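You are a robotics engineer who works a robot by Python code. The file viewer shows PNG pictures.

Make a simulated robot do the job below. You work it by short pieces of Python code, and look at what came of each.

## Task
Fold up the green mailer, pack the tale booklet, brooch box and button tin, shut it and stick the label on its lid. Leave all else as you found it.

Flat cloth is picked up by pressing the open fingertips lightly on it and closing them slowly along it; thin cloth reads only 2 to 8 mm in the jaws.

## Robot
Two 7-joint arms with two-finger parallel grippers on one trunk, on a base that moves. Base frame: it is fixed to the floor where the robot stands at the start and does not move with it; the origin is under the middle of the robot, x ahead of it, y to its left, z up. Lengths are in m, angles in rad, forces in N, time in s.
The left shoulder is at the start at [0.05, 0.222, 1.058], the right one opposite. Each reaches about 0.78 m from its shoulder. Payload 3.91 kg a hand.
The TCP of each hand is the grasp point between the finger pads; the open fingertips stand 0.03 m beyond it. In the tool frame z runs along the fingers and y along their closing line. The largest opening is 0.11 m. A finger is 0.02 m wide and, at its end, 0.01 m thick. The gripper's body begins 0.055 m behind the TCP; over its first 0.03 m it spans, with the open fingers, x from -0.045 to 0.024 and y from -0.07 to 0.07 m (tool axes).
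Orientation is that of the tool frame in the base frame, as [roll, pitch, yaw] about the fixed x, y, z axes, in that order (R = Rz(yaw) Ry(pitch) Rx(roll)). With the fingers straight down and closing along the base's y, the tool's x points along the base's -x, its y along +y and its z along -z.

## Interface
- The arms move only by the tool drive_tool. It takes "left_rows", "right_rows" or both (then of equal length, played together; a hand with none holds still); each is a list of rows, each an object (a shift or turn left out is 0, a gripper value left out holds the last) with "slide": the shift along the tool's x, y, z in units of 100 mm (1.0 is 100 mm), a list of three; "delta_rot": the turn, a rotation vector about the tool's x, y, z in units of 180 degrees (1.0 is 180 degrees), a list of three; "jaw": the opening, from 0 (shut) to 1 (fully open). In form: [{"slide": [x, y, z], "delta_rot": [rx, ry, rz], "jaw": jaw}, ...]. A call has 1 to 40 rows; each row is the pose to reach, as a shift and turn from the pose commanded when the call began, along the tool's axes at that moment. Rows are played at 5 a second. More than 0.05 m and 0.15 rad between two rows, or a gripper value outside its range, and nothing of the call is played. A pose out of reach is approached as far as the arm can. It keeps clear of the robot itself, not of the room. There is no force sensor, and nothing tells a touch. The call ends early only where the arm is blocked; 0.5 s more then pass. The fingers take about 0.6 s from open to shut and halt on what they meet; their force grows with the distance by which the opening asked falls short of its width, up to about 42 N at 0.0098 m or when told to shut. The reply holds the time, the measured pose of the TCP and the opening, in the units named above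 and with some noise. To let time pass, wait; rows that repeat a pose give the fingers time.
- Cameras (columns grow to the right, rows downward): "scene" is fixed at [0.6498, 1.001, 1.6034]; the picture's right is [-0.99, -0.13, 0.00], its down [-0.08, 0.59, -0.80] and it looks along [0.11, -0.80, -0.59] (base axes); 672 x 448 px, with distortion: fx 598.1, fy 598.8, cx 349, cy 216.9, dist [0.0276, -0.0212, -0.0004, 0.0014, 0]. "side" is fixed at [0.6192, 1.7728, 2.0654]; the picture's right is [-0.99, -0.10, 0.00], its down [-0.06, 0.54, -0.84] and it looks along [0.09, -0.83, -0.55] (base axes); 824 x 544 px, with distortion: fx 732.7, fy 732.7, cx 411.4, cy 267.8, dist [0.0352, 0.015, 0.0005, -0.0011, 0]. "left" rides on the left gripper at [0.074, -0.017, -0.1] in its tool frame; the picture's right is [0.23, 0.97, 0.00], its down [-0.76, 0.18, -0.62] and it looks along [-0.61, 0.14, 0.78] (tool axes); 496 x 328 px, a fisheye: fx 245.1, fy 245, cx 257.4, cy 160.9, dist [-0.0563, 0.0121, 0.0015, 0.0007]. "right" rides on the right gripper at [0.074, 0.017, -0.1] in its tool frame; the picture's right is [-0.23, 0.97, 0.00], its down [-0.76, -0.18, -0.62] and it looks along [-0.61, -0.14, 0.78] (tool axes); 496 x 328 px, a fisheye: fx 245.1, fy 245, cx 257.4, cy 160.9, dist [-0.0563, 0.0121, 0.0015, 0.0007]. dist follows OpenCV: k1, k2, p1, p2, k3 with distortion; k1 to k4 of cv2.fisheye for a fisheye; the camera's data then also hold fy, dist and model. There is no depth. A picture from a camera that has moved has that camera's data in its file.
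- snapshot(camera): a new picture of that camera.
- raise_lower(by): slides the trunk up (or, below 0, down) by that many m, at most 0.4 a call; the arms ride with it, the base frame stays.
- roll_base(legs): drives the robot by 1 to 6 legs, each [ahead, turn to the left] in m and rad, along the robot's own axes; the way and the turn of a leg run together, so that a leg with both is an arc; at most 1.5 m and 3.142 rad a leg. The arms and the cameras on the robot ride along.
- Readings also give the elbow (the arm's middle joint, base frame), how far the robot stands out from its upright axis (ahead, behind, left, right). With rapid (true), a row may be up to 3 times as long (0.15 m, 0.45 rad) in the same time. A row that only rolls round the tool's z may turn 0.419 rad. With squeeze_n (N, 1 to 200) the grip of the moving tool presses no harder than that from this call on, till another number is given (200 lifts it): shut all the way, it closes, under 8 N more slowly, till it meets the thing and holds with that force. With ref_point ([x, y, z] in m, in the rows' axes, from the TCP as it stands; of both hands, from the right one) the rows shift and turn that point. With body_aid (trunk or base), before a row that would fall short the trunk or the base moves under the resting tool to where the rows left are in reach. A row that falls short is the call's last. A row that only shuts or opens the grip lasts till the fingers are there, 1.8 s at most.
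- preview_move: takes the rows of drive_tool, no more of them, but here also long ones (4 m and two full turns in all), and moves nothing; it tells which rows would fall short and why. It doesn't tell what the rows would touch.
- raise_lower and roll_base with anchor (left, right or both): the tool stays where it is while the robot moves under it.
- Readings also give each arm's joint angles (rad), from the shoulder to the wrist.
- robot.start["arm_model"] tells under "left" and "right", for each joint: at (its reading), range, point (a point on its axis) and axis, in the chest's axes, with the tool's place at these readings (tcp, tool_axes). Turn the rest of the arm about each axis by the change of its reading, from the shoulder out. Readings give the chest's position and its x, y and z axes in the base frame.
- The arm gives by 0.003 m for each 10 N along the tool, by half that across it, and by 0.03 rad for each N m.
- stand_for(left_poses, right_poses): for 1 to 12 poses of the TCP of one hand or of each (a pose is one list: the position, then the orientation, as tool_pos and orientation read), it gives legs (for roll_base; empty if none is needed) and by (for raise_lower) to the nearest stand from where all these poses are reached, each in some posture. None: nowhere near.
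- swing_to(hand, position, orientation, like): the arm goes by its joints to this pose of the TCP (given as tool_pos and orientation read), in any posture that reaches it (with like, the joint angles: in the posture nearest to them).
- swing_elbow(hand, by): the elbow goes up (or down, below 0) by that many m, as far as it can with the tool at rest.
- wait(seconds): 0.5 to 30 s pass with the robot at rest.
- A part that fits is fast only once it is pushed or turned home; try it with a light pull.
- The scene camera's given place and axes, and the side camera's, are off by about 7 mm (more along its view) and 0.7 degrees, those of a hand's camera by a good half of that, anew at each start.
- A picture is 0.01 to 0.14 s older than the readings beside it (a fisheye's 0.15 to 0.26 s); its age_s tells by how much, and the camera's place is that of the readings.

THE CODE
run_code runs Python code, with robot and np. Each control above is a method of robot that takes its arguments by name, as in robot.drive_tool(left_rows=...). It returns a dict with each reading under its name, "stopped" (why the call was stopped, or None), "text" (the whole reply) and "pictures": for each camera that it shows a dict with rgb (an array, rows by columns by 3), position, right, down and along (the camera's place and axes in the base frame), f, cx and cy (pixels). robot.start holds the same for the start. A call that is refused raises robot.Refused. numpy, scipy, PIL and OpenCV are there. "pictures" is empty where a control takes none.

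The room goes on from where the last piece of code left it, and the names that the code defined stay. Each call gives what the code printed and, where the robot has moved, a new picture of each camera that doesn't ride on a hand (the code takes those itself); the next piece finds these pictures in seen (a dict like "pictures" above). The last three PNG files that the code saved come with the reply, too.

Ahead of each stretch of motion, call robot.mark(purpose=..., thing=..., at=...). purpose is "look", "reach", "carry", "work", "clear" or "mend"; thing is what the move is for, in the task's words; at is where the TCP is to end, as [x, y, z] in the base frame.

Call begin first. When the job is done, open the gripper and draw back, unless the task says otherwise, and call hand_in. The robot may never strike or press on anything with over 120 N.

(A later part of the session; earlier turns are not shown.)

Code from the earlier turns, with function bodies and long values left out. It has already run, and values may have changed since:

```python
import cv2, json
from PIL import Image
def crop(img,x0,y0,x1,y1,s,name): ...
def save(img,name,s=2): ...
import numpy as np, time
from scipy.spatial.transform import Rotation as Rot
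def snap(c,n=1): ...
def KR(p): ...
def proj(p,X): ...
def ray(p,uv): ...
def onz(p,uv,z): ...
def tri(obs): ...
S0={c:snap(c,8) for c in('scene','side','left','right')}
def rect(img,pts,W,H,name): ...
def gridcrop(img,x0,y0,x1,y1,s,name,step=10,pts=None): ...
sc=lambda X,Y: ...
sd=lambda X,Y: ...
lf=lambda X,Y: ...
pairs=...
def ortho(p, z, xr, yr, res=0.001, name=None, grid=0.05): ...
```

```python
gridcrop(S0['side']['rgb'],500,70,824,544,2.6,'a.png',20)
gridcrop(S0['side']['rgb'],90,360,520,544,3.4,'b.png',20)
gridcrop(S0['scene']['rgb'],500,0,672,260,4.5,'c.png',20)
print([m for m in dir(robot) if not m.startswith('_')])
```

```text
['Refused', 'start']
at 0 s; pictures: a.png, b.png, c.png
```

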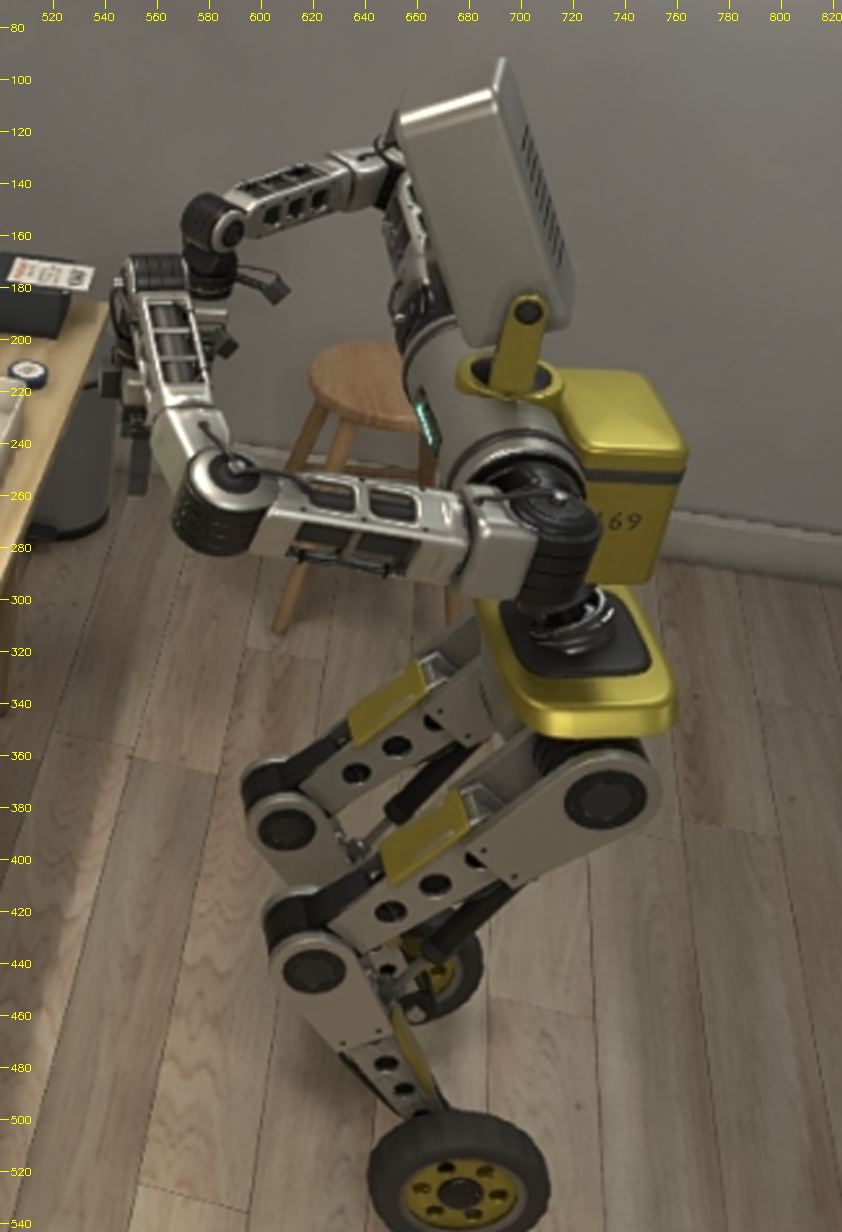

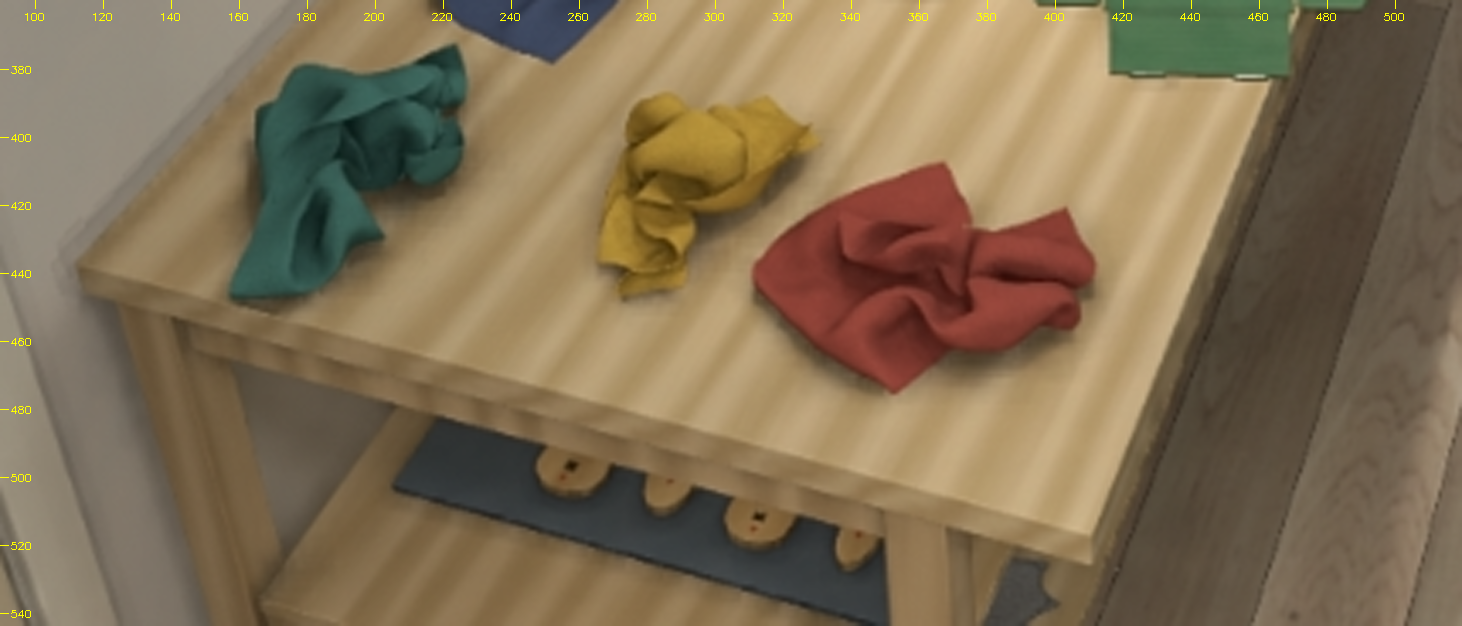

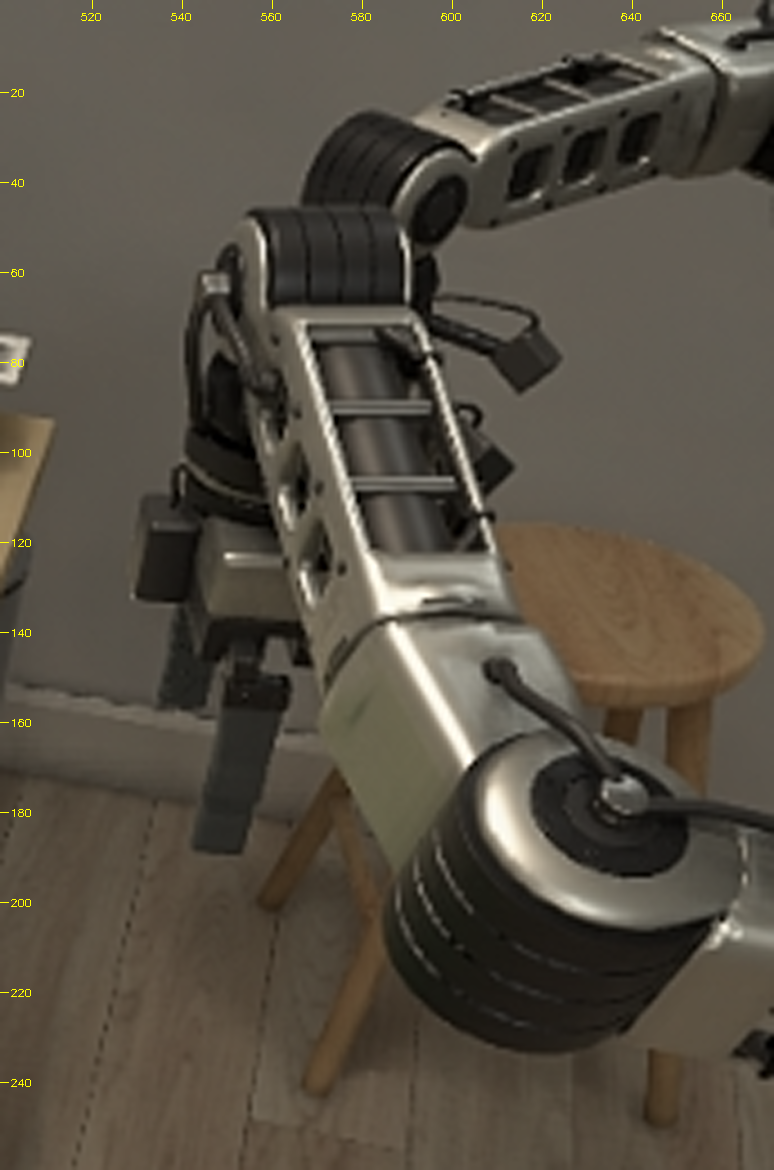

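```python
def ony(p,uv,y):
    d=ray(p,uv); t=(y-p['position'][1])/d[:,1]
    return p['position']+d*t[:,None]
sd0=S0['side']
for n,uv in dict(wheel=(677,528),knee=(621,443),kneefront=(602,440),hip=(733,377)).items():
    print(n,[ony(sd0,uv,y)[0].round(3) for y in (0.2,0.25,0.29)])
print('table corners',onz(sd0,[(411,517),(113.5,437),(540.5,186),(362.5,161.5)],0.78).round(3))
print('scene edge',onz(S0['scene'],[(401,447),(455,252),(511.5,92.5),(298,62)],0.78).round(3))
AM=robot.start['arm_model']
def rotm(axis,a):
    axis=np.array(axis,float); axis/=np.linalg.norm(axis)
    K=np.array([[0,-axis[2],axis[1]],[axis[2],0,-axis[0]],[-axis[1],axis[0],0]])
    return np.eye(3)+np.sin(a)*K+(1-np.cos(a))*K@K
def fk(h,q):
    m=AM[h]; R=np.eye(3); t=np.zeros(3); pts=[];axs=[]
    for i in range(7):
        p=np.array(m['point'][i]); a=np.array(m['axis'][i]); a=a/np.linalg.norm(a)
        pts.append(R@p+t); axs.append(R@a)
        Ri=rotm(a,q[i]-m['at'][i]); t=t+R@(p-Ri@p); R=R@Ri
    return R@np.array(m['tcp'])+t, R@np.array(m['tool_axes']).T, np.array(pts), np.array(axs)
for h in('left','right'):
    p,R,pts,axs=fk(h,np.zeros(7)); print(h,p.round(4),'\n',R.round(3),'\n',pts.round(4),'\n',axs.round(3))
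```

```text
wheel [array([-0.055,  0.2  ,  0.113]), array([-0.033,  0.25 ,  0.175]), array([-0.016,  0.29 ,  0.225])]
knee [array([0.168, 0.2  , 0.462]), array([0.182, 0.25 , 0.513]), array([0.194, 0.29 , 0.554])]
kneefront [array([0.223, 0.2  , 0.468]), array([0.236, 0.25 , 0.519]), array([0.246, 0.29 , 0.56 ])]
hip [array([-0.082,  0.2  ,  0.741]), array([-0.059,  0.25 ,  0.783]), array([-0.042,  0.29 ,  0.817])]
table corners [[ 0.724  0.77   0.78 ]
 [ 1.444  0.614  0.78 ]
 [ 0.387 -0.807  0.78 ]
 [ 1.106 -0.956  0.78 ]]
scene edge [[ 0.642  0.47   0.78 ]
 [ 0.556 -0.007  0.78 ]
 [ 0.372 -0.833  0.78 ]
 [ 1.1   -0.992  0.78 ]]
left [ 0.05    0.2224 -0.7756] 
 [[-1.  0. -0.]
 [ 0.  1.  0.]
 [ 0.  0. -1.]] 
 [[ 0.05    0.1578  0.    ]
 [ 0.05    0.2222  0.    ]
 [ 0.05    0.2223 -0.0893]
 [ 0.07    0.2222 -0.2976]
 [ 0.0501  0.2223 -0.3897]
 [ 0.0501  0.2223 -0.5856]
 [ 0.0501  0.2223 -0.6406]] 
 [[ 0. -1.  0.]
 [ 1.  0. -0.]
 [ 0. -0.  1.]
 [-0. -1. -0.]
 [ 0. -0.  1.]
 [-0. -1. -0.]
 [ 0. -0.  1.]]
right [ 0.05   -0.2222 -0.7756] 
 [[-1. -0.  0.]
 [-0.  1. -0.]
 [-0. -0. -1.]] 
 [[ 0.05   -0.1578  0.    ]
 [ 0.05   -0.2222  0.    ]
 [ 0.05   -0.2222 -0.0894]
 [ 0.07   -0.2221 -0.2976]
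 [ 0.05   -0.2222 -0.3898]
 [ 0.05   -0.2223 -0.5856]
 [ 0.05   -0.2223 -0.6406]] 
 [[ 0. -1.  0.]
 [-1.  0. -0.]
 [ 0. -0. -1.]
 [-0. -1.  0.]
 [ 0. -0. -1.]
 [ 0. -1.  0.]
 [ 0. -0. -1.]]
at 0 s; pictures: none, as the robot has not moved
```

```python
from scipy.optimize import least_squares
from scipy.spatial.transform import Slerp
D=np.pi/180
def unit(v): v=np.array(v,float); return v/np.linalg.norm(v)
def Rzy(z,y):
    z=unit(z); y=np.array(y,float); y=unit(y-z*(y@z)); return np.c_[np.cross(y,z),y,z]
def Rzx(z,x):
    z=unit(z); x=np.array(x,float); x=unit(x-z*(x@z)); return np.c_[x,np.cross(z,x),z]
def eul(R): return Rot.from_matrix(R).as_euler('xyz')
def fromeul(e): return Rot.from_euler('xyz',e).as_matrix()
def Rz(a): return rotm([0,0,1],a)
def rv(R): return Rot.from_matrix(R).as_rotvec()
def ik(h,p,R,q0,chest=(0,0,1.058),hd=0.,w=0.003,marg=0.03):
    Rc=Rz(hd); pl=Rc.T@(np.array(p)-np.array(chest)); Rl=Rc.T@R
    lo,hi=np.array(AM[h]['range']).T; lo=lo+marg; hi=hi-marg; q0=np.clip(q0,lo+1e-4,hi-1e-4)
    def f(q):
        a,B,_,_=fk(h,q); return np.r_[a-pl,0.2*rv(B@Rl.T),w*(q-q0)]
    def J(q):
        a,B,pts,axs=fk(h,q); return np.vstack([np.cross(axs,a-pts).T,0.2*axs.T,w*np.eye(7)])
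    r=least_squares(f,q0,J,bounds=(lo,hi),max_nfev=60); return r.x,np.linalg.norm(r.fun[:6])
def ikall(h,p,R,chest,hd=0,n=25,seed=0):
    rg=np.random.default_rng(seed); lo,hi=np.array(AM[h]['range']).T; out=[]
    for i in range(n):
        q,e=ik(h,p,R,lo+(hi-lo)*rg.uniform(.15,.85,7),chest,hd,w=1e-4)
        if e<0.002: out.append(q)
    return out
ST=dict(robot.start); CMD={}; JAW={'left':1.,'right':1.}
def meas(h,r=None):
    r=r or ST; return np.array(r[h+'_tool_pos']),fromeul(r[h+'_orientation'])
def sync(h): CMD[h]=meas(h)
sync('left'); sync('right')
def upd(r):
    for k,v in r.items():
        if k!='pictures': ST[k]=v
def interp(a,b,t):
    return a[0]+(b[0]-a[0])*t, Rot.from_rotvec(rv(b[1]@a[1].T)*t).as_matrix()@a[1]
def torows(h,path,base=None):
    p0,R0=base or CMD[h]; rows=[]
    for w in path:
        d={'slide':[float(x) for x in R0.T@(w[0]-p0)*10],'delta_rot':[float(x) for x in rv(R0.T@w[1])/np.pi]}
        if len(w)>2 and w[2] is not None: d['jaw']=float(np.clip(w[2],0,1))
        rows.append(d)
    return rows
def show(r=None):
    r=r or ST
    for h in('left','right'):
        p,R=meas(h,r); print(h,p.round(4),'err mm',((p-CMD[h][0])*1e3).round(1),'deg',(rv(R@CMD[h][1].T)/D).round(1),'grip',r[h+'_grip_width'],'q',np.round(r[h+'_joint angles'],2))
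    print('t',r['clock'],'base',r['robot x, y, heading'],'chest',r['chest position'],'stopped',r['stopped'])
qL=np.array(ST['left_joint angles'])
for bx in(0.2,0.26):
  for dz in(0,0.08,0.15):
    for s in(1,-1):
        q=qL.copy(); res=[]
        R0=Rzy([np.cos(-12*D),np.sin(-12*D),0],[0,0,s]); p0=np.array([0.555,0.16,0.7815]); hp=np.array([0.623,0.16,0.7815]); ax=np.array([-np.sin(3.8*D),np.cos(3.8*D),0])
        for a in(90,60,30,0,30,60,90,115):
            Q=rotm(ax,a*D); q,e=ik('left',hp+Q@(p0-hp),Q@R0,q,(bx,0,1.058+dz)); res.append((a,round(e,3)))
            if a==0: q0_=q.copy()
        print(bx,dz,s,res,q0_.round(2),q.round(2))
```

```text
0.2 0 1 [(90, np.float64(0.0)), (60, np.float64(0.0)), (30, np.float64(0.011)), (0, np.float64(0.0)), (30, np.float64(0.011)), (60, np.float64(0.0)), (90, np.float64(0.0)), (115, np.float64(0.0))] [ 0.51  0.99 -1.69  2.2  -1.24 -1.29  0.38] [ 1.26  0.65 -1.23  1.38  1.8  -1.77 -0.69]
0.2 0 -1 [(90, np.float64(0.0)), (60, np.float64(0.0)), (30, np.float64(0.011)), (0, np.float64(0.0)), (30, np.float64(0.011)), (60, np.float64(0.0)), (90, np.float64(0.0)), (115, np.float64(0.0))] [-0.65  0.11 -0.15  2.2  -0.77  0.04  2.34] [ 1.04  0.55 -0.85  1.38  1.56 -1.98  2.47]
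0.2 0.08 1 [(90, np.float64(0.0)), (60, np.float64(0.0)), (30, np.float64(0.0)), (0, np.float64(0.0)), (30, np.float64(0.0)), (60, np.float64(0.0)), (90, np.float64(0.0)), (115, np.float64(0.0))] [ 0.46  0.85 -1.74  1.89 -1.35 -1.31  0.57] [ 1.17  0.62 -1.35  1.29  1.76 -1.61 -0.81]
0.2 0.08 -1 [(90, np.float64(0.0)), (60, np.float64(0.0)), (30, np.float64(0.0)), (0, np.float64(0.0)), (30, np.float64(0.0)), (60, np.float64(0.0)), (90, np.float64(0.0)), (115, np.float64(0.0))] [-0.6  -0.02 -0.06  1.89 -0.55  0.32  2.05] [ 0.82  0.43 -0.67  1.29  1.27 -1.98  2.31]
0.2 0.15 1 [(90, np.float64(0.0)), (60, np.float64(0.0)), (30, np.float64(0.0)), (0, np.float64(0.0)), (30, np.float64(0.0)), (60, np.float64(0.0)), (90, np.float64(0.0)), (115, np.float64(0.0))] [ 0.39  0.71 -1.74  1.57 -1.42 -1.32  0.75] [ 1.1   0.56 -1.44  1.14  1.74 -1.48 -0.93]
0.2 0.15 -1 [(90, np.float64(0.0)), (60, np.float64(0.0)), (30, np.float64(0.0)), (0, np.float64(0.0)), (30, np.float64(0.0)), (60, np.float64(0.0)), (90, np.float64(0.0)), (115, np.float64(0.0))] [-0.5  -0.07 -0.    1.57 -0.49  0.54  1.93] [ 0.67  0.26 -0.44  1.14  0.9  -1.98  2.08]
0.26 0 1 [(90, np.float64(0.0)), (60, np.float64(0.027)), (30, np.float64(0.043)), (0, np.float64(0.0)), (30, np.float64(0.043)), (60, np.float64(0.027)), (90, np.float64(0.0)), (115, np.float64(0.0))] [ 0.47  1.   -1.87  2.27 -1.38 -1.45  0.35] [ 1.24  0.81 -1.29  1.69  1.87 -1.67 -0.56]
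0.26 0 -1 [(90, np.float64(0.0)), (60, np.float64(0.027)), (30, np.float64(0.043)), (0, np.float64(0.0)), (30, np.float64(0.043)), (60, np.float64(0.028)), (90, np.float64(0.0)), (115, np.float64(0.0))] [-0.89 -0.01 -0.08  2.27 -0.75  0.24  2.23] [ 0.89  0.65 -0.77  1.69  1.61 -1.98  2.64]
0.26 0.08 1 [(90, np.float64(0.0)), (60, np.float64(0.0)), (30, np.float64(0.0)), (0, np.float64(0.0)), (30, np.float64(0.0)), (60, np.float64(0.0)), (90, np.float64(0.0)), (115, np.float64(0.0))] [ 0.44  0.86 -1.91  1.95 -1.41 -1.49  0.54] [ 1.16  0.79 -1.42  1.61  1.79 -1.5  -0.67]
0.26 0.08 -1 [(90, np.float64(0.0)), (60, np.float64(0.0)), (30, np.float64(0.0)), (0, np.float64(0.0)), (30, np.float64(0.0)), (60, np.float64(0.0)), (90, np.float64(0.0)), (115, np.float64(0.0))] [-0.79 -0.06 -0.03  1.95 -0.55  0.45  2.  ] [ 0.66  0.54 -0.64  1.61  1.33 -1.98  2.46]
0.26 0.15 1 [(90, np.float64(0.0)), (60, np.float64(0.0)), (30, np.float64(0.0)), (0, np.float64(0.0)), (30, np.float64(0.0)), (60, np.float64(0.0)), (90, np.float64(0.0)), (115, np.float64(0.0))] [ 0.38  0.71 -1.92  1.63 -1.42 -1.51  0.72] [ 1.1   0.73 -1.54  1.48  1.76 -1.36 -0.78]
0.26 0.15 -1 [(90, np.float64(0.0)), (60, np.float64(0.0)), (30, np.float64(0.0)), (0, np.float64(0.0)), (30, np.float64(0.0)), (60, np.float64(0.0)), (90, np.float64(0.0)), (115, np.float64(0.0))] [-0.66 -0.12  0.04  1.63 -0.53  0.65  1.93] [ 0.5   0.39 -0.48  1.48  1.04 -1.98  2.25]
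at 0 s; pictures: none, as the robot has not moved
```

```python
LOG=[]
def shots(cams=('scene','side','left','right'),n=3,tag=''):
    d={c:snap(c,n) for c in cams}; d['st']=dict(ST); d['cmd']={h:(CMD[h][0].copy(),CMD[h][1].copy()) for h in CMD}; d['tag']=tag; LOG.append(d); return d
S0['st']=dict(ST); S0['cmd']=dict(CMD); S0['tag']='start'; LOG.append(S0)
robot.mark(purpose='reach',thing='green mailer',at=[0.65,-0.04,1.12])
r=robot.raise_lower(by=0.12); upd(r); print(r['text']); sync('left'); sync('right')
S1=shots(tag='raised')
r=robot.roll_base(legs=[[0.25,0]]); upd(r); print(r['text']); sync('left'); sync('right')
S2=shots(tag='rolled')
save(S2['left']['rgb'],'a.png',2.5); save(S2['right']['rgb'],'b.png',2.5)
```

```text
clock: 2.0
left_tool_pos: [0.4003, -0.0437, 1.1144]
left_orientation: [-3.142, 0.001, -3.14]
left_grip_width: 0.11
left_joint angles: [1.656, 0.068, -1.253, 1.487, 1.632, -1.901, 1.443]
left_elbow: [0.3458, 0.2215, 1.2114]
right_tool_pos: [0.3032, -0.3531, 1.046]
right_orientation: [3.141, 0.001, -3.141]
right_grip_width: 0.1098
right_joint angles: [0.133, 1.782, -0.021, 2.243, 1.806, -1.529, 0.651]
right_elbow: [0.0608, -0.5125, 1.2421]
trunk travel left (down, up): [-0.42, 0.062]
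robot x, y, heading: [-0.002, 0.0005, -0.001]
stands out: [0.446, 0.293, 0.293, 0.583]
chest position: [0.0005, -0.0009, 1.1791]
chest axes: [[1.0, 0.0, -0.0001], [0.0, 1.0, 0.0001], [0.0001, -0.0001, 1.0]]
clock: 4.1
left_tool_pos: [0.6536, -0.044, 1.1164]
left_orientation: [-3.142, 0.001, 3.141]
left_grip_width: 0.11
left_joint angles: [1.656, 0.068, -1.251, 1.487, 1.634, -1.901, 1.443]
left_elbow: [0.5992, 0.2236, 1.211]
right_tool_pos: [0.5549, -0.3552, 1.0466]
right_orientation: [3.141, 0.001, 3.14]
right_grip_width: 0.1098
right_joint angles: [0.133, 1.784, -0.019, 2.243, 1.808, -1.531, 0.651]
right_elbow: [0.3124, -0.511, 1.246]
trunk travel left (down, up): [-0.421, 0.061]
robot x, y, heading: [0.2577, 0.0018, -0.005]
stands out: [0.446, 0.293, 0.293, 0.583]
chest position: [0.2535, -0.0004, 1.1796]
chest axes: [[1.0, -0.0013, -0.0002], [0.0013, 1.0, 0.0], [0.0002, 0.0, 1.0]]
at 4 s; pictures: scene, side, a.png, b.png
```

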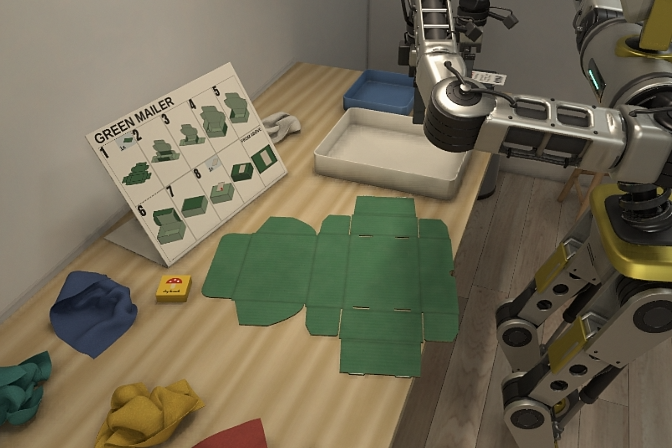

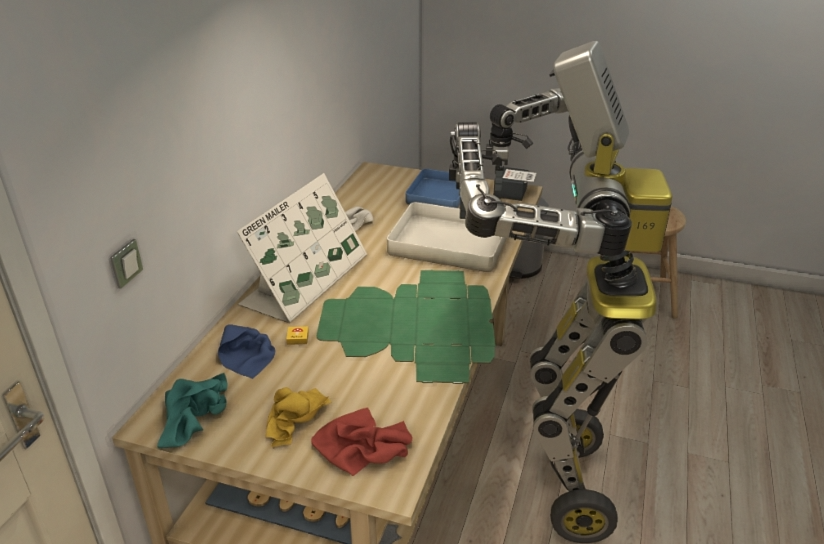

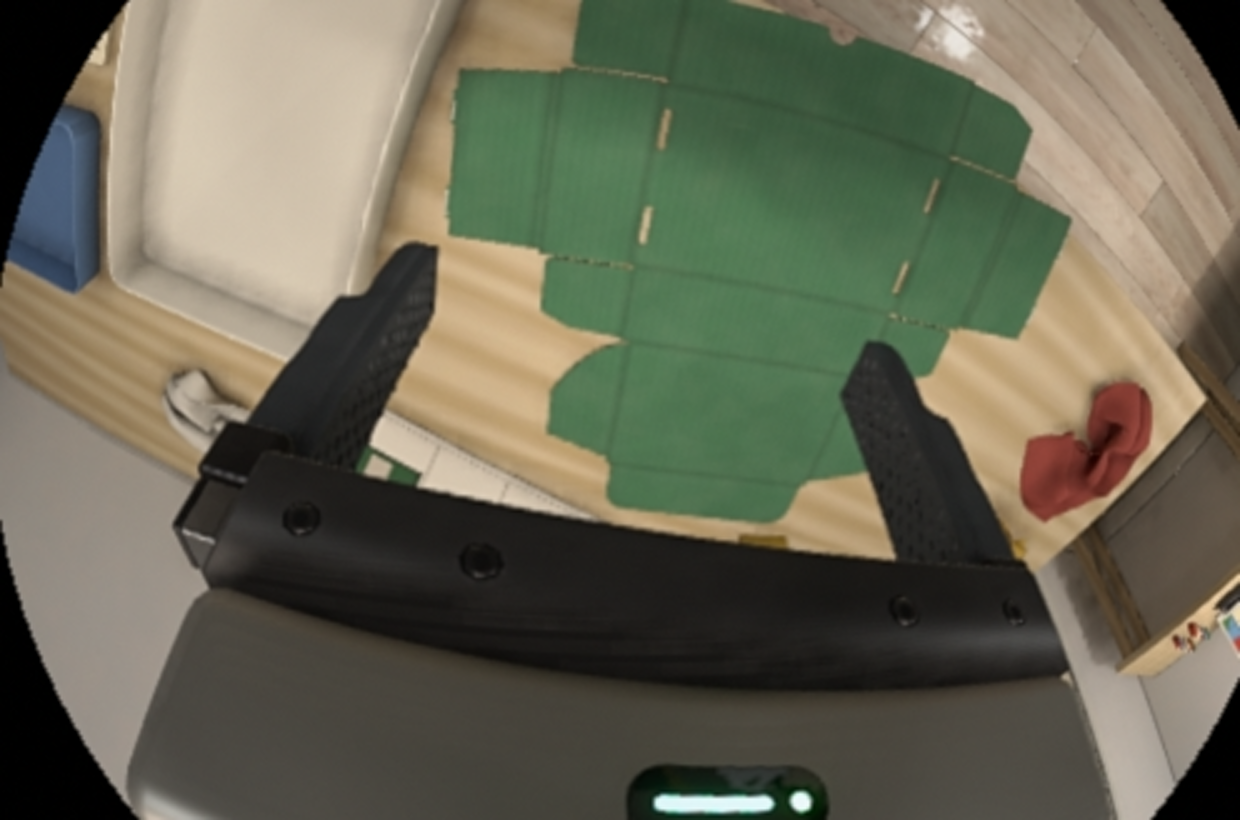

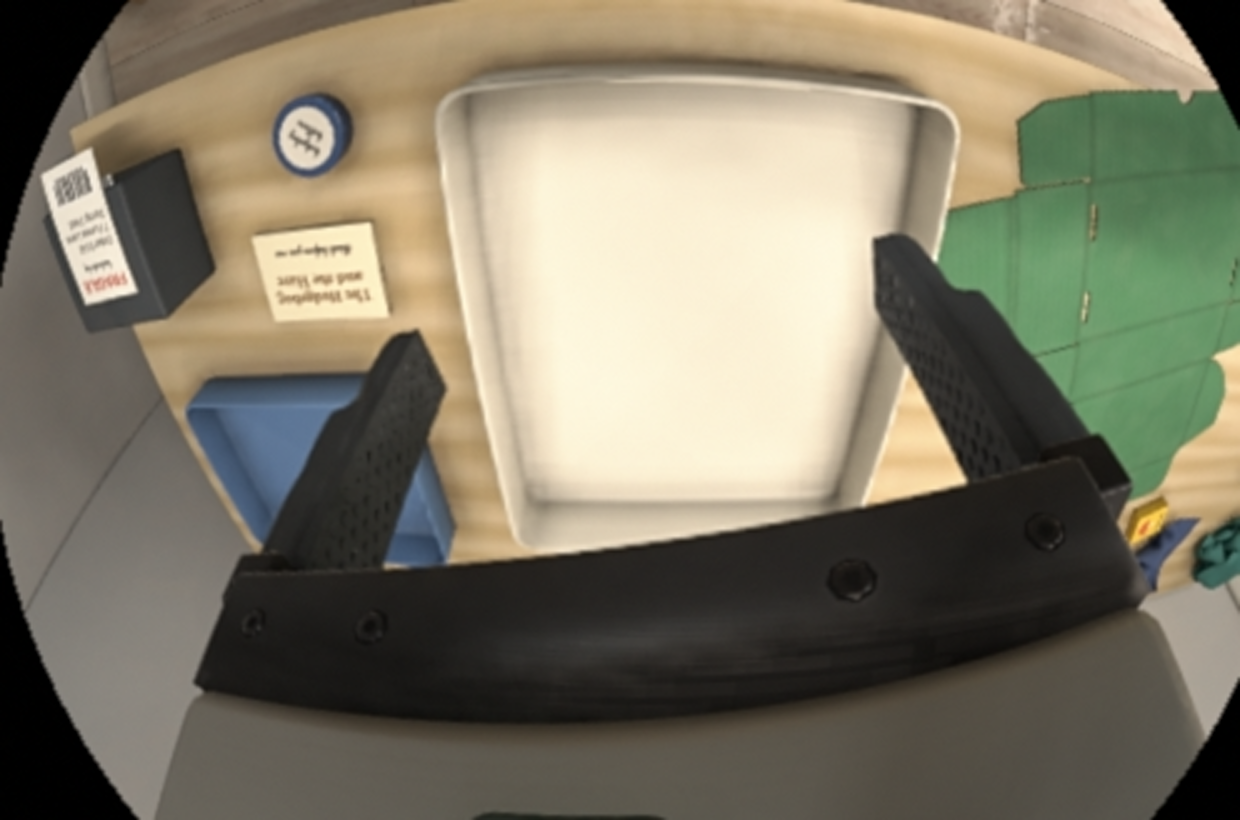

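```python
def orthoF(p,c,yaw,z,ur,vr,res=0.0005,grid=0.02):
    us=np.arange(ur[1],ur[0],-res); vs=np.arange(vr[1],vr[0],-res); U,V=np.meshgrid(us,vs,indexing='ij')
    X=np.c_[U.ravel(),V.ravel(),np.zeros(U.size)]@Rz(yaw).T+np.array([c[0],c[1],z])
    uv=proj(p,X).astype(np.float32)
    a=cv2.remap(p['rgb'],uv[:,0].reshape(U.shape),uv[:,1].reshape(U.shape),cv2.INTER_CUBIC)
    if grid:
        for x in np.arange(np.ceil(ur[0]/grid)*grid,ur[1],grid):
            r=int(round((ur[1]-x)/res)); cv2.line(a,(0,r),(8,r),(255,0,0),1); cv2.putText(a,'%d'%round(x*1e3),(10,r+4),0,0.35,(255,0,0),1)
        for y in np.arange(np.ceil(vr[0]/grid)*grid,vr[1],grid):
            cc=int(round((vr[1]-y)/res)); cv2.line(a,(cc,0),(cc,8),(255,0,0),1); cv2.putText(a,'%d'%round(y*1e3),(cc-12,20),0,0.35,(255,0,0),1)
    return a
Image.fromarray(orthoF(S2['left'],(0.704,0.0745),3.8*D,0.782,(-0.17,0.38),(-0.3,0.3))).save('a.png')
Image.fromarray(orthoF(S0['scene'],(0.704,0.0745),3.8*D,0.782,(-0.17,0.38),(-0.3,0.3))).save('b.png')
ps=[robot.snapshot(camera='left')['pictures']['left'] for _ in range(4)]
for p in ps: print(p['position'],p['along'])
print(meas('left')[0]+meas('left')[1]@np.array([0.074,-0.017,-0.1]))
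```

```text
[ 0.5814 -0.0619  1.215 ] [ 0.6081  0.1404 -0.7814]
[ 0.5814 -0.0619  1.215 ] [ 0.6081  0.1404 -0.7814]
[ 0.5814 -0.0619  1.215 ] [ 0.6081  0.1404 -0.7814]
[ 0.5814 -0.0619  1.215 ] [ 0.6081  0.1404 -0.7814]
[ 0.57948996 -0.06099681  1.21631902]
at 4 s; pictures: a.png, b.png
```

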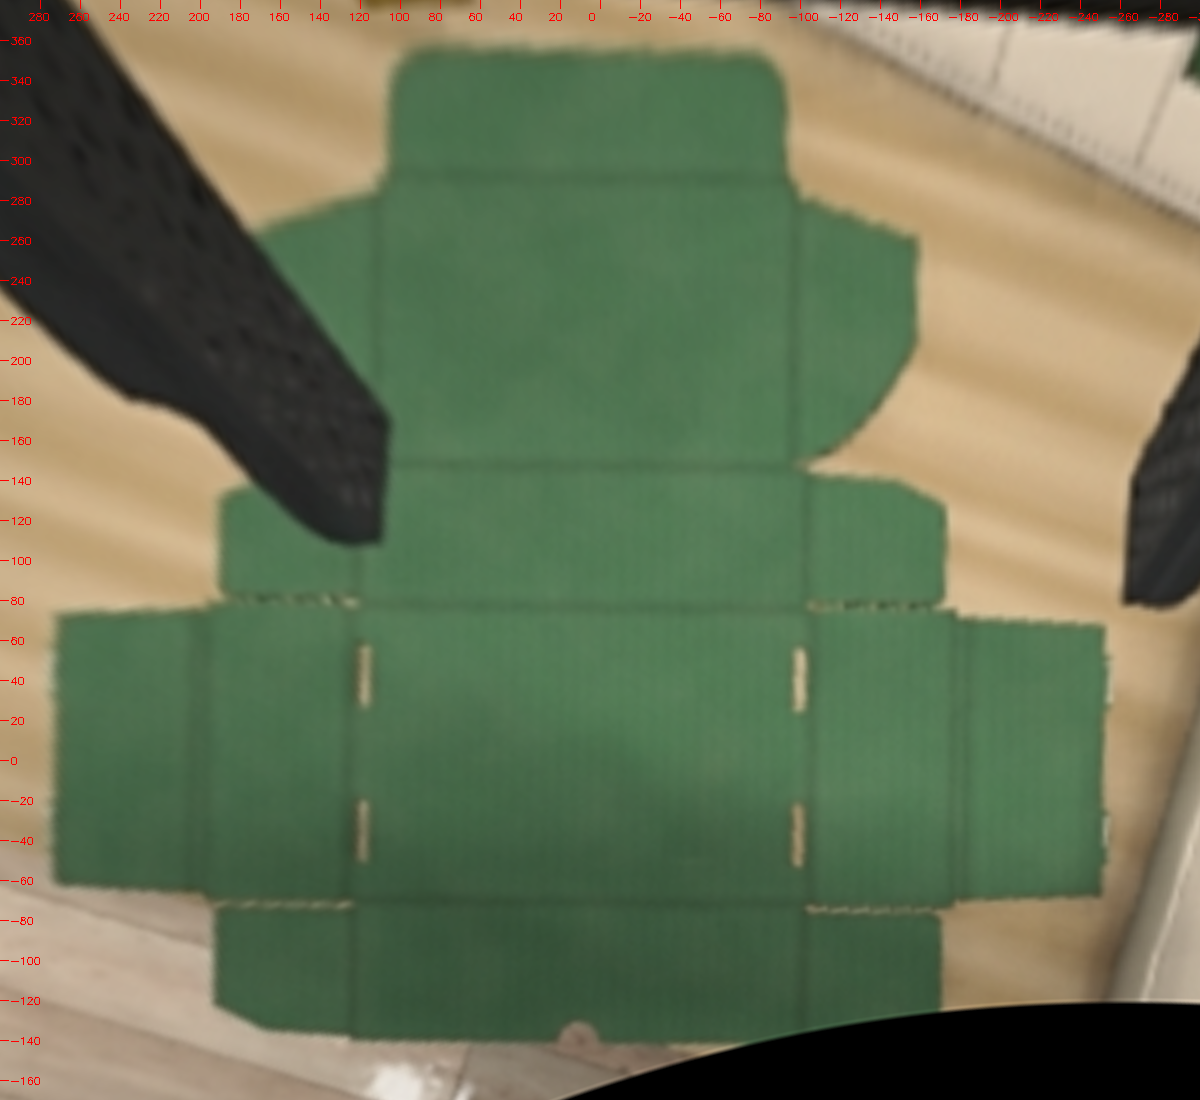

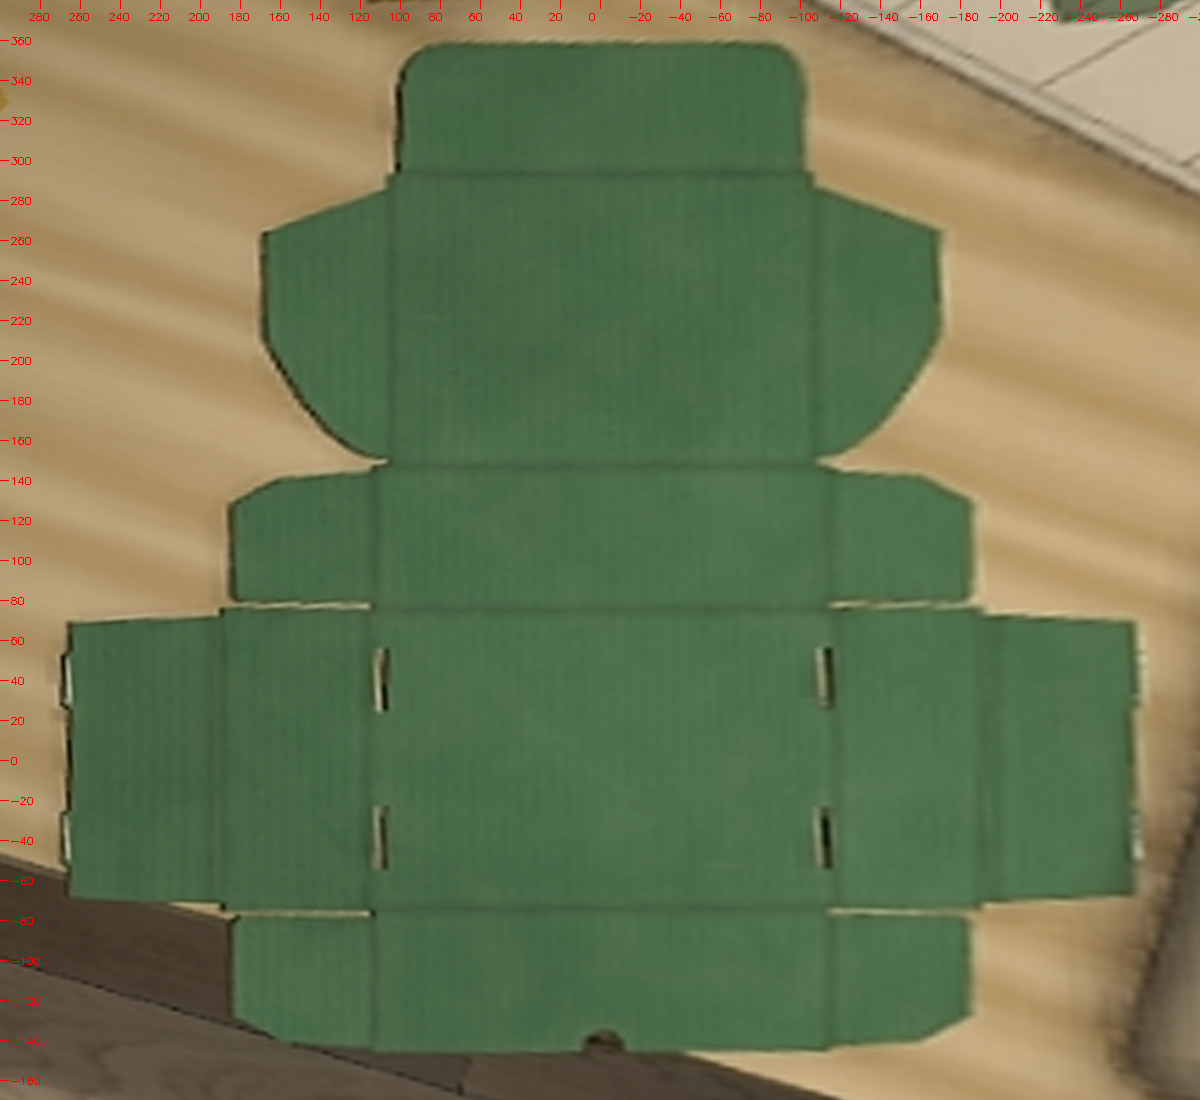

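```python
C0=(0.704,0.0745); Y0=3.8*D
def F2W(uv,z,c=C0,yaw=Y0):
    uv=np.atleast_2d(uv); return np.c_[uv,np.zeros(len(uv))]@Rz(yaw).T+np.array([c[0],c[1],z])
LM=[(41,110),(-39,110),(41,-112),(-39,-112),(-138,-2),(78,116),(-76,116),(78,-116),(-76,-116),(69,-268),(-66,-268),(69,265),(-67,265),(150,-112),(150,108),(264,-170),(264,168),(352,95),(352,-96),(-130,-182),(-130,180),(132,-182),(132,180),(78,-188),(-75,-188),(78,186),(-76,186),(288,-105),(288,104)]
LM=np.array(LM)/1e3
def feat(a):
    a=a.astype(np.float32)+1; s=a.sum(2); return cv2.GaussianBlur((a[...,0]-a[...,1])/s*3,(0,0),1.5)
def feat2(a):
    a=a.astype(np.float32); return cv2.GaussianBlur(a[...,0],(0,0),1.5)
def match(pt,pq,lm,z=0.782,h=0.016,s=0.024):
    T=feat2(orthoF(pt,C0,Y0,z,(lm[0]-h,lm[0]+h),(lm[1]-h,lm[1]+h),grid=0))
    Ia=orthoF(pq,C0,Y0,z,(lm[0]-h-s,lm[0]+h+s),(lm[1]-h-s,lm[1]+h+s),grid=0); I=feat2(Ia)
    m=cv2.matchTemplate(I,T,cv2.TM_CCOEFF_NORMED); _,mx,_,(c,r)=cv2.minMaxLoc(m)
    if r in(0,m.shape[0]-1) or c in(0,m.shape[1]-1): return None
    sub=Ia[r:r+T.shape[0],c:c+T.shape[1]]
    if (sub.astype(int).max(2)<45).mean()>0.04: return None
    dr=0.5*(m[r-1,c]-m[r+1,c])/(m[r-1,c]-2*m[r,c]+m[r+1,c]); dc=0.5*(m[r,c-1]-m[r,c+1])/(m[r,c-1]-2*m[r,c]+m[r,c+1])
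    d=np.array([s-(r+dr)*0.0005,s-(c+dc)*0.0005]); return d,mx
views=[('scene',S0),('side',S0),('left',S0),('left',S1),('left',S2),('right',S0),('right',S1),('right',S2)]
OBS=[]
for vi,(c,S) in enumerate(views):
    out=[]
    for i,lm in enumerate(LM):
        if vi==0: OBS.append((vi,i,proj(S[c],F2W(lm,0.782))[0])); continue
        m=match(S0['scene'],S[c],lm)
        if m and m[1]>(0.6 if i<4 else 0.85): out.append((i,m[0]))
    if out:
        med=np.median([d for i,d in out],0); out=[(i,d) for i,d in out if np.linalg.norm(d-med)<0.009]
        for i,d in out: OBS.append((vi,i,proj(S[c],F2W(LM[i]+d,0.782))[0]))
    print(c,S['tag'],[(i,tuple((d*1e3).round().astype(int).tolist())) for i,d in out])
def corr(p,x):
    # x: rotation (camera axes) and shift (camera axes)
    K,R=KR(p); q=dict(p); R2=Rot.from_rotvec(x[:3]).as_matrix()@R
    q['right'],q['down'],q['along']=R2; q['position']=p['position']+R.T@x[3:6]; return q
CI={'scene':0,'side':1,'left':2,'right':3}
def ba_res(x):
    cams=x[:24].reshape(4,6); z=x[24]; L=x[25:25+2*len(LM)].reshape(-1,2); pv=x[25+2*len(LM):].reshape(-1,6)
    W=F2W(L,z); res=[]
    for vi,(c,S) in enumerate(views):
        o=[(i,uv) for v,i,uv in OBS if v==vi]
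        if not o: continue
        p=corr(S[c],cams[CI[c]]+pv[vi])
        res.append(((proj(p,W[[i for i,_ in o]])-np.array([uv for _,uv in o]))/0.4).ravel())
    sg=np.array([[.007,.007,.007,.004,.004,.008]]*2+[[.004,.004,.004,.0023,.0023,.003]]*2)
    return np.r_[np.concatenate(res),(cams/sg).ravel(),(pv/np.array([.001]*3+[.0008]*3)).ravel(),((L-LM)/0.05).ravel()]
x0=np.r_[np.zeros(24),0.782,LM.ravel(),np.zeros(6*len(views))]
sol=least_squares(ba_res,x0,loss='soft_l1',x_scale=0.001)
cov=np.linalg.inv(sol.jac.T@sol.jac); sdv=np.sqrt(np.diag(cov))
print('z',sol.x[24],sdv[24],'rms',np.sqrt(np.mean(sol.fun[:2*len(OBS)]**2))*0.4)
print((sol.x[:24].reshape(4,6)*1e3).round(1)); print((sdv[:24].reshape(4,6)*1e3).round(1))
print((sol.x[25:25+2*len(LM)].reshape(-1,2)*1e3).round(1)[:13], sdv[25:27])
```

```text
scene start []
side start [(1, (3, 11)), (3, (7, 14)), (5, (1, 12)), (6, (3, 9)), (8, (3, 12)), (9, (3, 17)), (10, (4, 16)), (11, (1, 8)), (12, (2, 8)), (13, (1, 17)), (14, (0, 12)), (15, (0, 19)), (16, (-1, 13)), (17, (-3, 15)), (18, (-2, 18)), (19, (4, 14)), (21, (1, 16)), (22, (0, 12)), (23, (2, 16)), (24, (4, 14)), (25, (1, 11)), (26, (2, 8)), (27, (-1, 18)), (28, (-1, 14))]
left start [(1, (-3, 4)), (19, (-4, 13)), (24, (-6, 12))]
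left raised [(0, (-3, 5)), (1, (-2, 6)), (2, (-9, 8)), (9, (-7, 15)), (10, (-6, 17)), (19, (-3, 13)), (22, (-3, 4)), (23, (-7, 12)), (24, (-5, 13)), (25, (1, 3))]
left rolled [(0, (3, 6)), (1, (3, 7)), (2, (-2, 10)), (6, (5, 9)), (8, (1, 12)), (9, (-4, 16)), (10, (-1, 16)), (11, (5, 4)), (13, (-2, 9)), (15, (-4, 11)), (17, (-1, 3)), (18, (-5, 9)), (21, (-2, 13)), (23, (-2, 13)), (24, (1, 14)), (25, (3, 4)), (27, (-5, 8)), (28, (0, 3))]
right start [(16, (16, 18)), (22, (11, 19))]
right raised [(11, (10, 12)), (16, (10, 14)), (22, (7, 15)), (25, (6, 14))]
right rolled [(2, (-6, 10)), (14, (1, 13)), (16, (3, 13)), (17, (1, 11)), (19, (-3, 13)), (24, (-4, 12)), (28, (1, 10))]
z 0.7782190349091617 0.0033992103113054065 rms 0.1991886797652959
[[ 6.2 -3.6 -2.3 -1.3  0.6  3.1]
 [ 0.7 -3.3 -9.5 -0.5 -1.9 -5.1]
 [-2.8 -1.   7.6 -0.7 -1.  -3.8]
 [-2.   4.2  6.6  0.9  0.2  2.9]]
[[2.5 2.6 2.5 3.  3.1 4.5]
 [2.1 2.2 2.7 3.5 3.8 7.1]
 [2.8 2.8 2.4 2.  2.1 3.6]
 [3.5 3.7 3.7 2.  2.  3.7]]
[[  38.3  116.6]
 [ -41.7  117.2]
 [  35.3 -103.9]
 [ -41.5 -102.1]
 [-140.3    6.7]
 [  75.1  122.8]
 [ -78.   123.6]
 [  74.  -106.6]
 [ -79.4 -106.2]
 [  64.1 -255.5]
 [ -70.1 -255.9]
 [  67.1  269.8]
 [ -68.7  270.8]] [0.00259902 0.00225199]
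at 4 s; pictures: none, as the robot has not moved
```

```python
CAL={c:sol.x[:24].reshape(4,6)[CI[c]].copy() for c in CI}
def cc(S,c): return corr(S[c],CAL[c])
def preview(h,wps):
    r=robot.preview_move(**{h+'_rows':torows(h,wps)}); print(r['text']); return r
for yaw,pit in((-12,0),(-30,0),(-12,20)):
    z=Rz(yaw*D)@np.array([np.cos(pit*D),0,-np.sin(pit*D)]); R0=Rzy(z,[0,0,1]); p0=np.array([0.555,0.168,0.777])
    pre=(p0-0.045*z,R0); mid=interp(CMD['left'],pre,0.5); mid=(np.array([0.56,0.12,0.95]),mid[1])
    print(yaw,pit); preview('left',[mid,pre,(p0,R0)])
sc2=cc(S2,'scene')
gridcrop(S2['scene']['rgb'],440,170,672,448,3,'a.png',20)
for n,uv in dict(knee=(525,412),hip=(645,298),thighfront=(556,333),hipfront=(600,275)).items():
    print(n,[ony(sc2,uv,y)[0].round(3) for y in (0.15,0.2)])
```

```text
-12 0
left hand would fall short: row 2, 3 (row 2: joint 3, 4, 6 at its end (1 is at the shoulder); short by 0.146 m and 0.855 rad; another posture of the arm reaches the last pose; with body_aid the robot looks for a place from which the rows are in reach)
-30 0
left hand would fall short: row 1, 2, 3 (row 1: joint 4 at its end (1 is at the shoulder); short by 0.041 m and 0.209 rad; another posture of the arm reaches the last pose; with body_aid the robot looks for a place from which the rows are in reach)
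-12 20
left hand would fall short: row 1, 2, 3 (row 1: joint 4 at its end (1 is at the shoulder); short by 0.008 m and 0.035 rad; another posture of the arm reaches the last pose; with body_aid the robot looks for a place from which the rows are in reach)
knee [array([0.369, 0.15 , 0.458]), array([0.386, 0.2  , 0.525])]
hip [array([0.22 , 0.15 , 0.828]), array([0.246, 0.2  , 0.873])]
thighfront [array([0.354, 0.15 , 0.715]), array([0.371, 0.2  , 0.767])]
hipfront [array([0.309, 0.15 , 0.873]), array([0.33 , 0.2  , 0.916])]
at 4 s; pictures: scene, side, a.png
```

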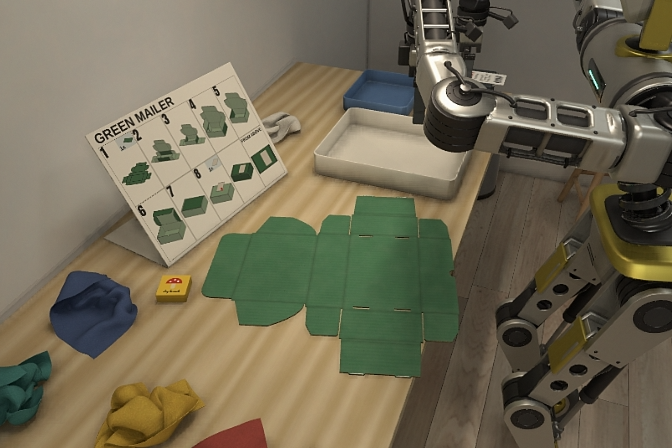

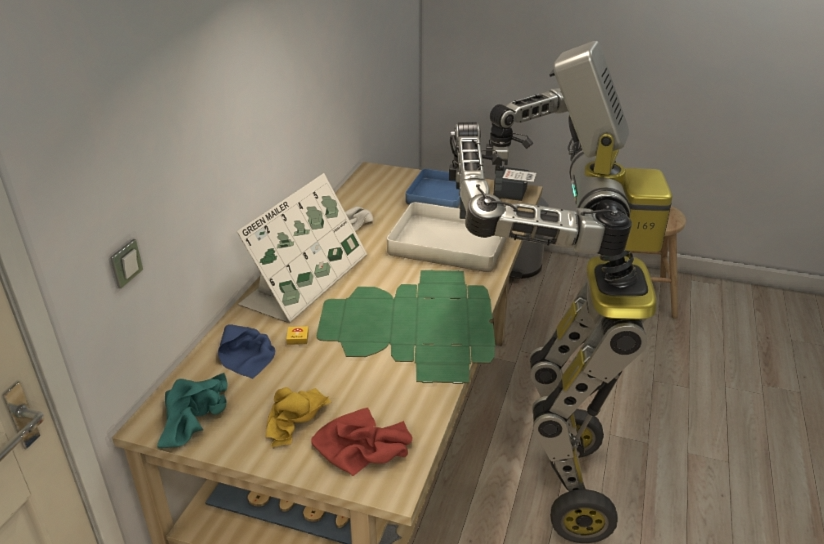

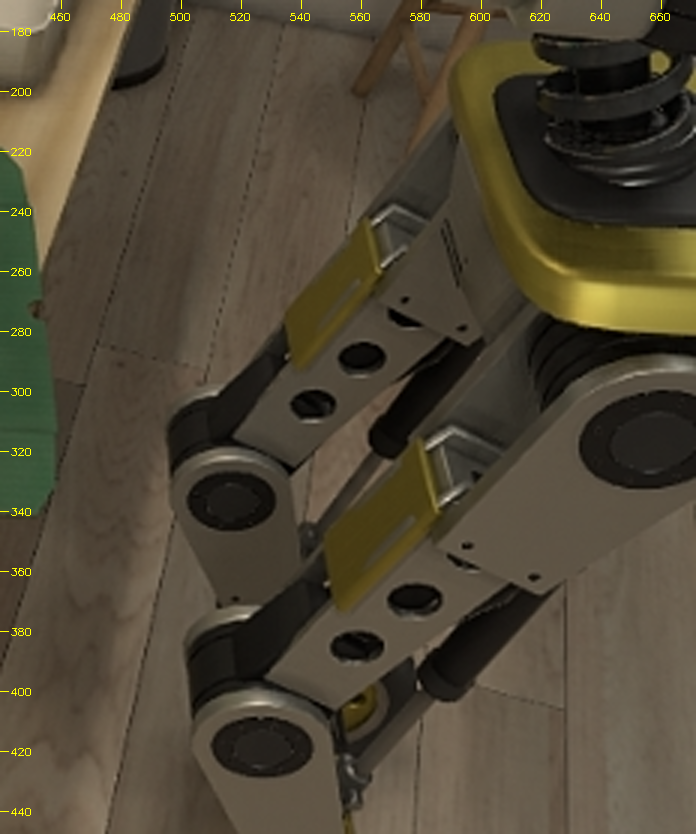

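```python
from scipy.interpolate import CubicSpline, PchipInterpolator
from scipy.spatial.transform import RotationSpline
ZT=0.776
def boxpts(x0,x1,y0,y1,z0,z1,d=0.005):
    g=[np.linspace(a,b,max(2,int(np.ceil((b-a)/d))+1)) for a,b in((x0,x1),(y0,y1),(z0,z1))]
    X,Y,Z=np.meshgrid(*g,indexing='ij'); m=np.zeros(X.shape,bool); m[[0,-1]]=1; m[:,[0,-1]]=1; m[:,:,[0,-1]]=1
    return np.c_[X[m],Y[m],Z[m]]
_hc={}
def handpts(h,jaw):
    k=(h,round(jaw,2))
    if k in _hc: return _hc[k]
    w=k[1]*0.055; F=[]
    for s in(1,-1):
        f=np.vstack([boxpts(-.01,.01,w,w+.01,.0,.03,.003),boxpts(-.01,.01,w,w+.016,-.055,0,.004)]); f[:,1]*=s; F.append(f)
    cy=-0.017 if h=='left' else 0.017
    B=[boxpts(-.045,.024,-.07,.07,-.085,-.055),boxpts(-.05,.035,-.06,.06,-.135,-.085,.008),boxpts(-.04,.04,-.04,.04,-.23,-.135,.01),boxpts(.06,.105,cy-.02,cy+.02,-.13,-.088,.008),boxpts(.03,.07,cy-.012,cy+.012,-.15,-.115,.008)]
    _hc[k]=dict(f1=F[0],f2=F[1],body=np.vstack(B)); return _hc[k]
def handW(h,w,part=None):
    d=handpts(h,w[2] if len(w)>2 and w[2] is not None else JAW[h]); P_=np.vstack([d[k] for k in (part or d)]); return P_@w[1].T+w[0]
EDGE=(0.551,0.214)
def tabledist(X):
    a=(X[:,0]-EDGE[0]-EDGE[1]*X[:,1])*0.978; dz=X[:,2]-ZT
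    return np.where(a>0,dz,np.hypot(a,np.maximum(dz,0)))
def resample(dense,v=0.2,om=1.2*0.6,ease=2.0,nmin=2,jr=1.2):
    # dense: list of (p,R,jaw); returns rows at 5 Hz with eased ends
    dt=[max(np.linalg.norm(b[0]-a[0])/v,np.linalg.norm(rv(b[1]@a[1].T))/om,abs(b[2]-a[2])/jr,1e-6) for a,b in zip(dense,dense[1:])]
    T=np.r_[0,np.cumsum(dt)]; n=max(nmin,int(np.ceil(T[-1]/0.2+ease)))
    return sampleT(dense,T/T[-1],n,ease)
def prof(n,ease):
    k=np.arange(n)+0.5; sp=np.minimum(1,np.minimum(k,n-k)/max(ease,1e-6)); s=np.cumsum(sp); return s/s[-1]
def sampleT(dense,T,n,ease):
    out=[]
    for s in prof(n,ease):
        i=min(np.searchsorted(T,s,side='right')-1,len(dense)-2); t=(s-T[i])/(T[i+1]-T[i]); p,R=interp(dense[i],dense[i+1],t)
        out.append((p,R,dense[i][2]+(dense[i+1][2]-dense[i][2])*t))
    return out
def cur(h): return (CMD[h][0].copy(),CMD[h][1].copy(),JAW[h])
def spline(wps,n=80):
    wps=[(np.array(w[0],float),w[1],w[2]) for w in wps]
    d=[np.sqrt(np.linalg.norm(b[0]-a[0])+0.15*np.linalg.norm(rv(b[1]@a[1].T))+1e-4) for a,b in zip(wps,wps[1:])]
    t=np.r_[0,np.cumsum(d)]; tt=np.linspace(0,t[-1],n)
    if len(wps)==2: return [interp(wps[0],wps[1],s)+(wps[0][2]+(wps[1][2]-wps[0][2])*s,) for s in np.linspace(0,1,n)]
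    Pp=PchipInterpolator(t,np.array([w[0] for w in wps]))(tt); Rr=Slerp(t,Rot.from_matrix([w[1] for w in wps]))(tt).as_matrix(); J=np.interp(tt,t,[w[2] for w in wps])
    return list(zip(Pp,Rr,J))
def shoulder(h): return np.array(ST['chest position'])+np.array(ST['chest axes']).T@np.array([0.05,0.2222*(1 if h=='left' else -1),0])
def wristarc(h,a,b,n=60,bulge=(0,0,0)):
    s=shoulder(h); wa=a[0]-0.19*a[1][:,2]-s; wb=b[0]-0.19*b[1][:,2]-s; out=[]
    ra,rb=np.linalg.norm(wa),np.linalg.norm(wb)
    for t in np.linspace(0,1,n):
        w=unit(wa/ra*(1-t)+wb/rb*t)*(ra+(rb-ra)*t)+s+np.array(bulge)*np.sin(np.pi*t); R=interp(a,b,t)[1]
        out.append((w+0.19*R[:,2],R,a[2]+(b[2]-a[2])*t))
    return out
def pv(h,path):
    if len(path)>40: path=[path[int(i)] for i in np.linspace(0,len(path)-1,40).round()]
    t=robot.preview_move(**{h+'_rows':torows(h,path)})['text']; print('preview:',t); return t
def tclear(h,path): return np.array([tabledist(handW(h,w)).min()*1e3 for w in path]).round().astype(int)
def go(left=None,right=None,verbose=True,**kw):
    P_={h:list(p) for h,p in(('left',left),('right',right)) if p is not None}; n=max(len(p) for p in P_.values())
    for h in P_: P_[h]+= [P_[h][-1]]*(n-len(P_[h]))
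    i=0
    while i<n:
        j=min(n,i+40)
        for h in P_:   # keep each call's turn under 175 degrees
            for k in range(i,j):
                if np.linalg.norm(rv(CMD[h][1].T@P_[h][k][1]))>170*D: j=min(j,max(k,i+1)); break
        r=robot.drive_tool(**{h+'_rows':torows(h,P_[h][i:j]) for h in P_},**kw); upd(r)
        for h in P_:
            w=P_[h][j-1]; CMD[h]=(np.array(w[0]).copy(),w[1].copy())
            if w[2] is not None: JAW[h]=w[2]
        if r['stopped']: print('STOPPED',r['text']); break
        i=j
    if verbose: show()
    return r
z=Rz(-20*D)@np.array([1.,0,0]); R0=Rzy(z,[0,0,1]); pre=(np.array([0.553,0.172,0.778])-0.05*z,R0,0.35)
dn=wristarc('left',cur('left'),pre,bulge=(-0.02,0.06,0)); path=resample(dn,v=0.2)
print(len(path),tclear('left',path)); print(np.array([w[0] for w in path]).round(3)); pv('left',path);
```

```text
20 [302 278 245 210 174 137  99  62  26  -9 -40 -67 -86 -94 -92 -82   9  33
  48  52]
[[ 6.580e-01 -3.800e-02  1.110e+00]
 [ 6.720e-01 -2.200e-02  1.089e+00]
 [ 6.900e-01 -1.000e-03  1.060e+00]
 [ 7.070e-01  1.800e-02  1.029e+00]
 [ 7.210e-01  3.500e-02  9.960e-01]
 [ 7.320e-01  5.200e-02  9.620e-01]
 [ 7.390e-01  6.800e-02  9.260e-01]
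 [ 7.410e-01  8.500e-02  8.900e-01]
 [ 7.380e-01  1.030e-01  8.550e-01]
 [ 7.290e-01  1.210e-01  8.210e-01]
 [ 7.140e-01  1.410e-01  7.890e-01]
 [ 6.940e-01  1.620e-01  7.620e-01]
 [ 6.670e-01  1.820e-01  7.420e-01]
 [ 6.360e-01  1.990e-01  7.310e-01]
 [ 6.060e-01  2.100e-01  7.300e-01]
 [ 5.780e-01  2.130e-01  7.370e-01]
 [ 5.520e-01  2.100e-01  7.490e-01]
 [ 5.280e-01  2.020e-01  7.630e-01]
 [ 5.110e-01  1.930e-01  7.740e-01]
 [ 5.060e-01  1.890e-01  7.780e-01]]
preview: every row is in reach
at 4 s; pictures: scene, side
```

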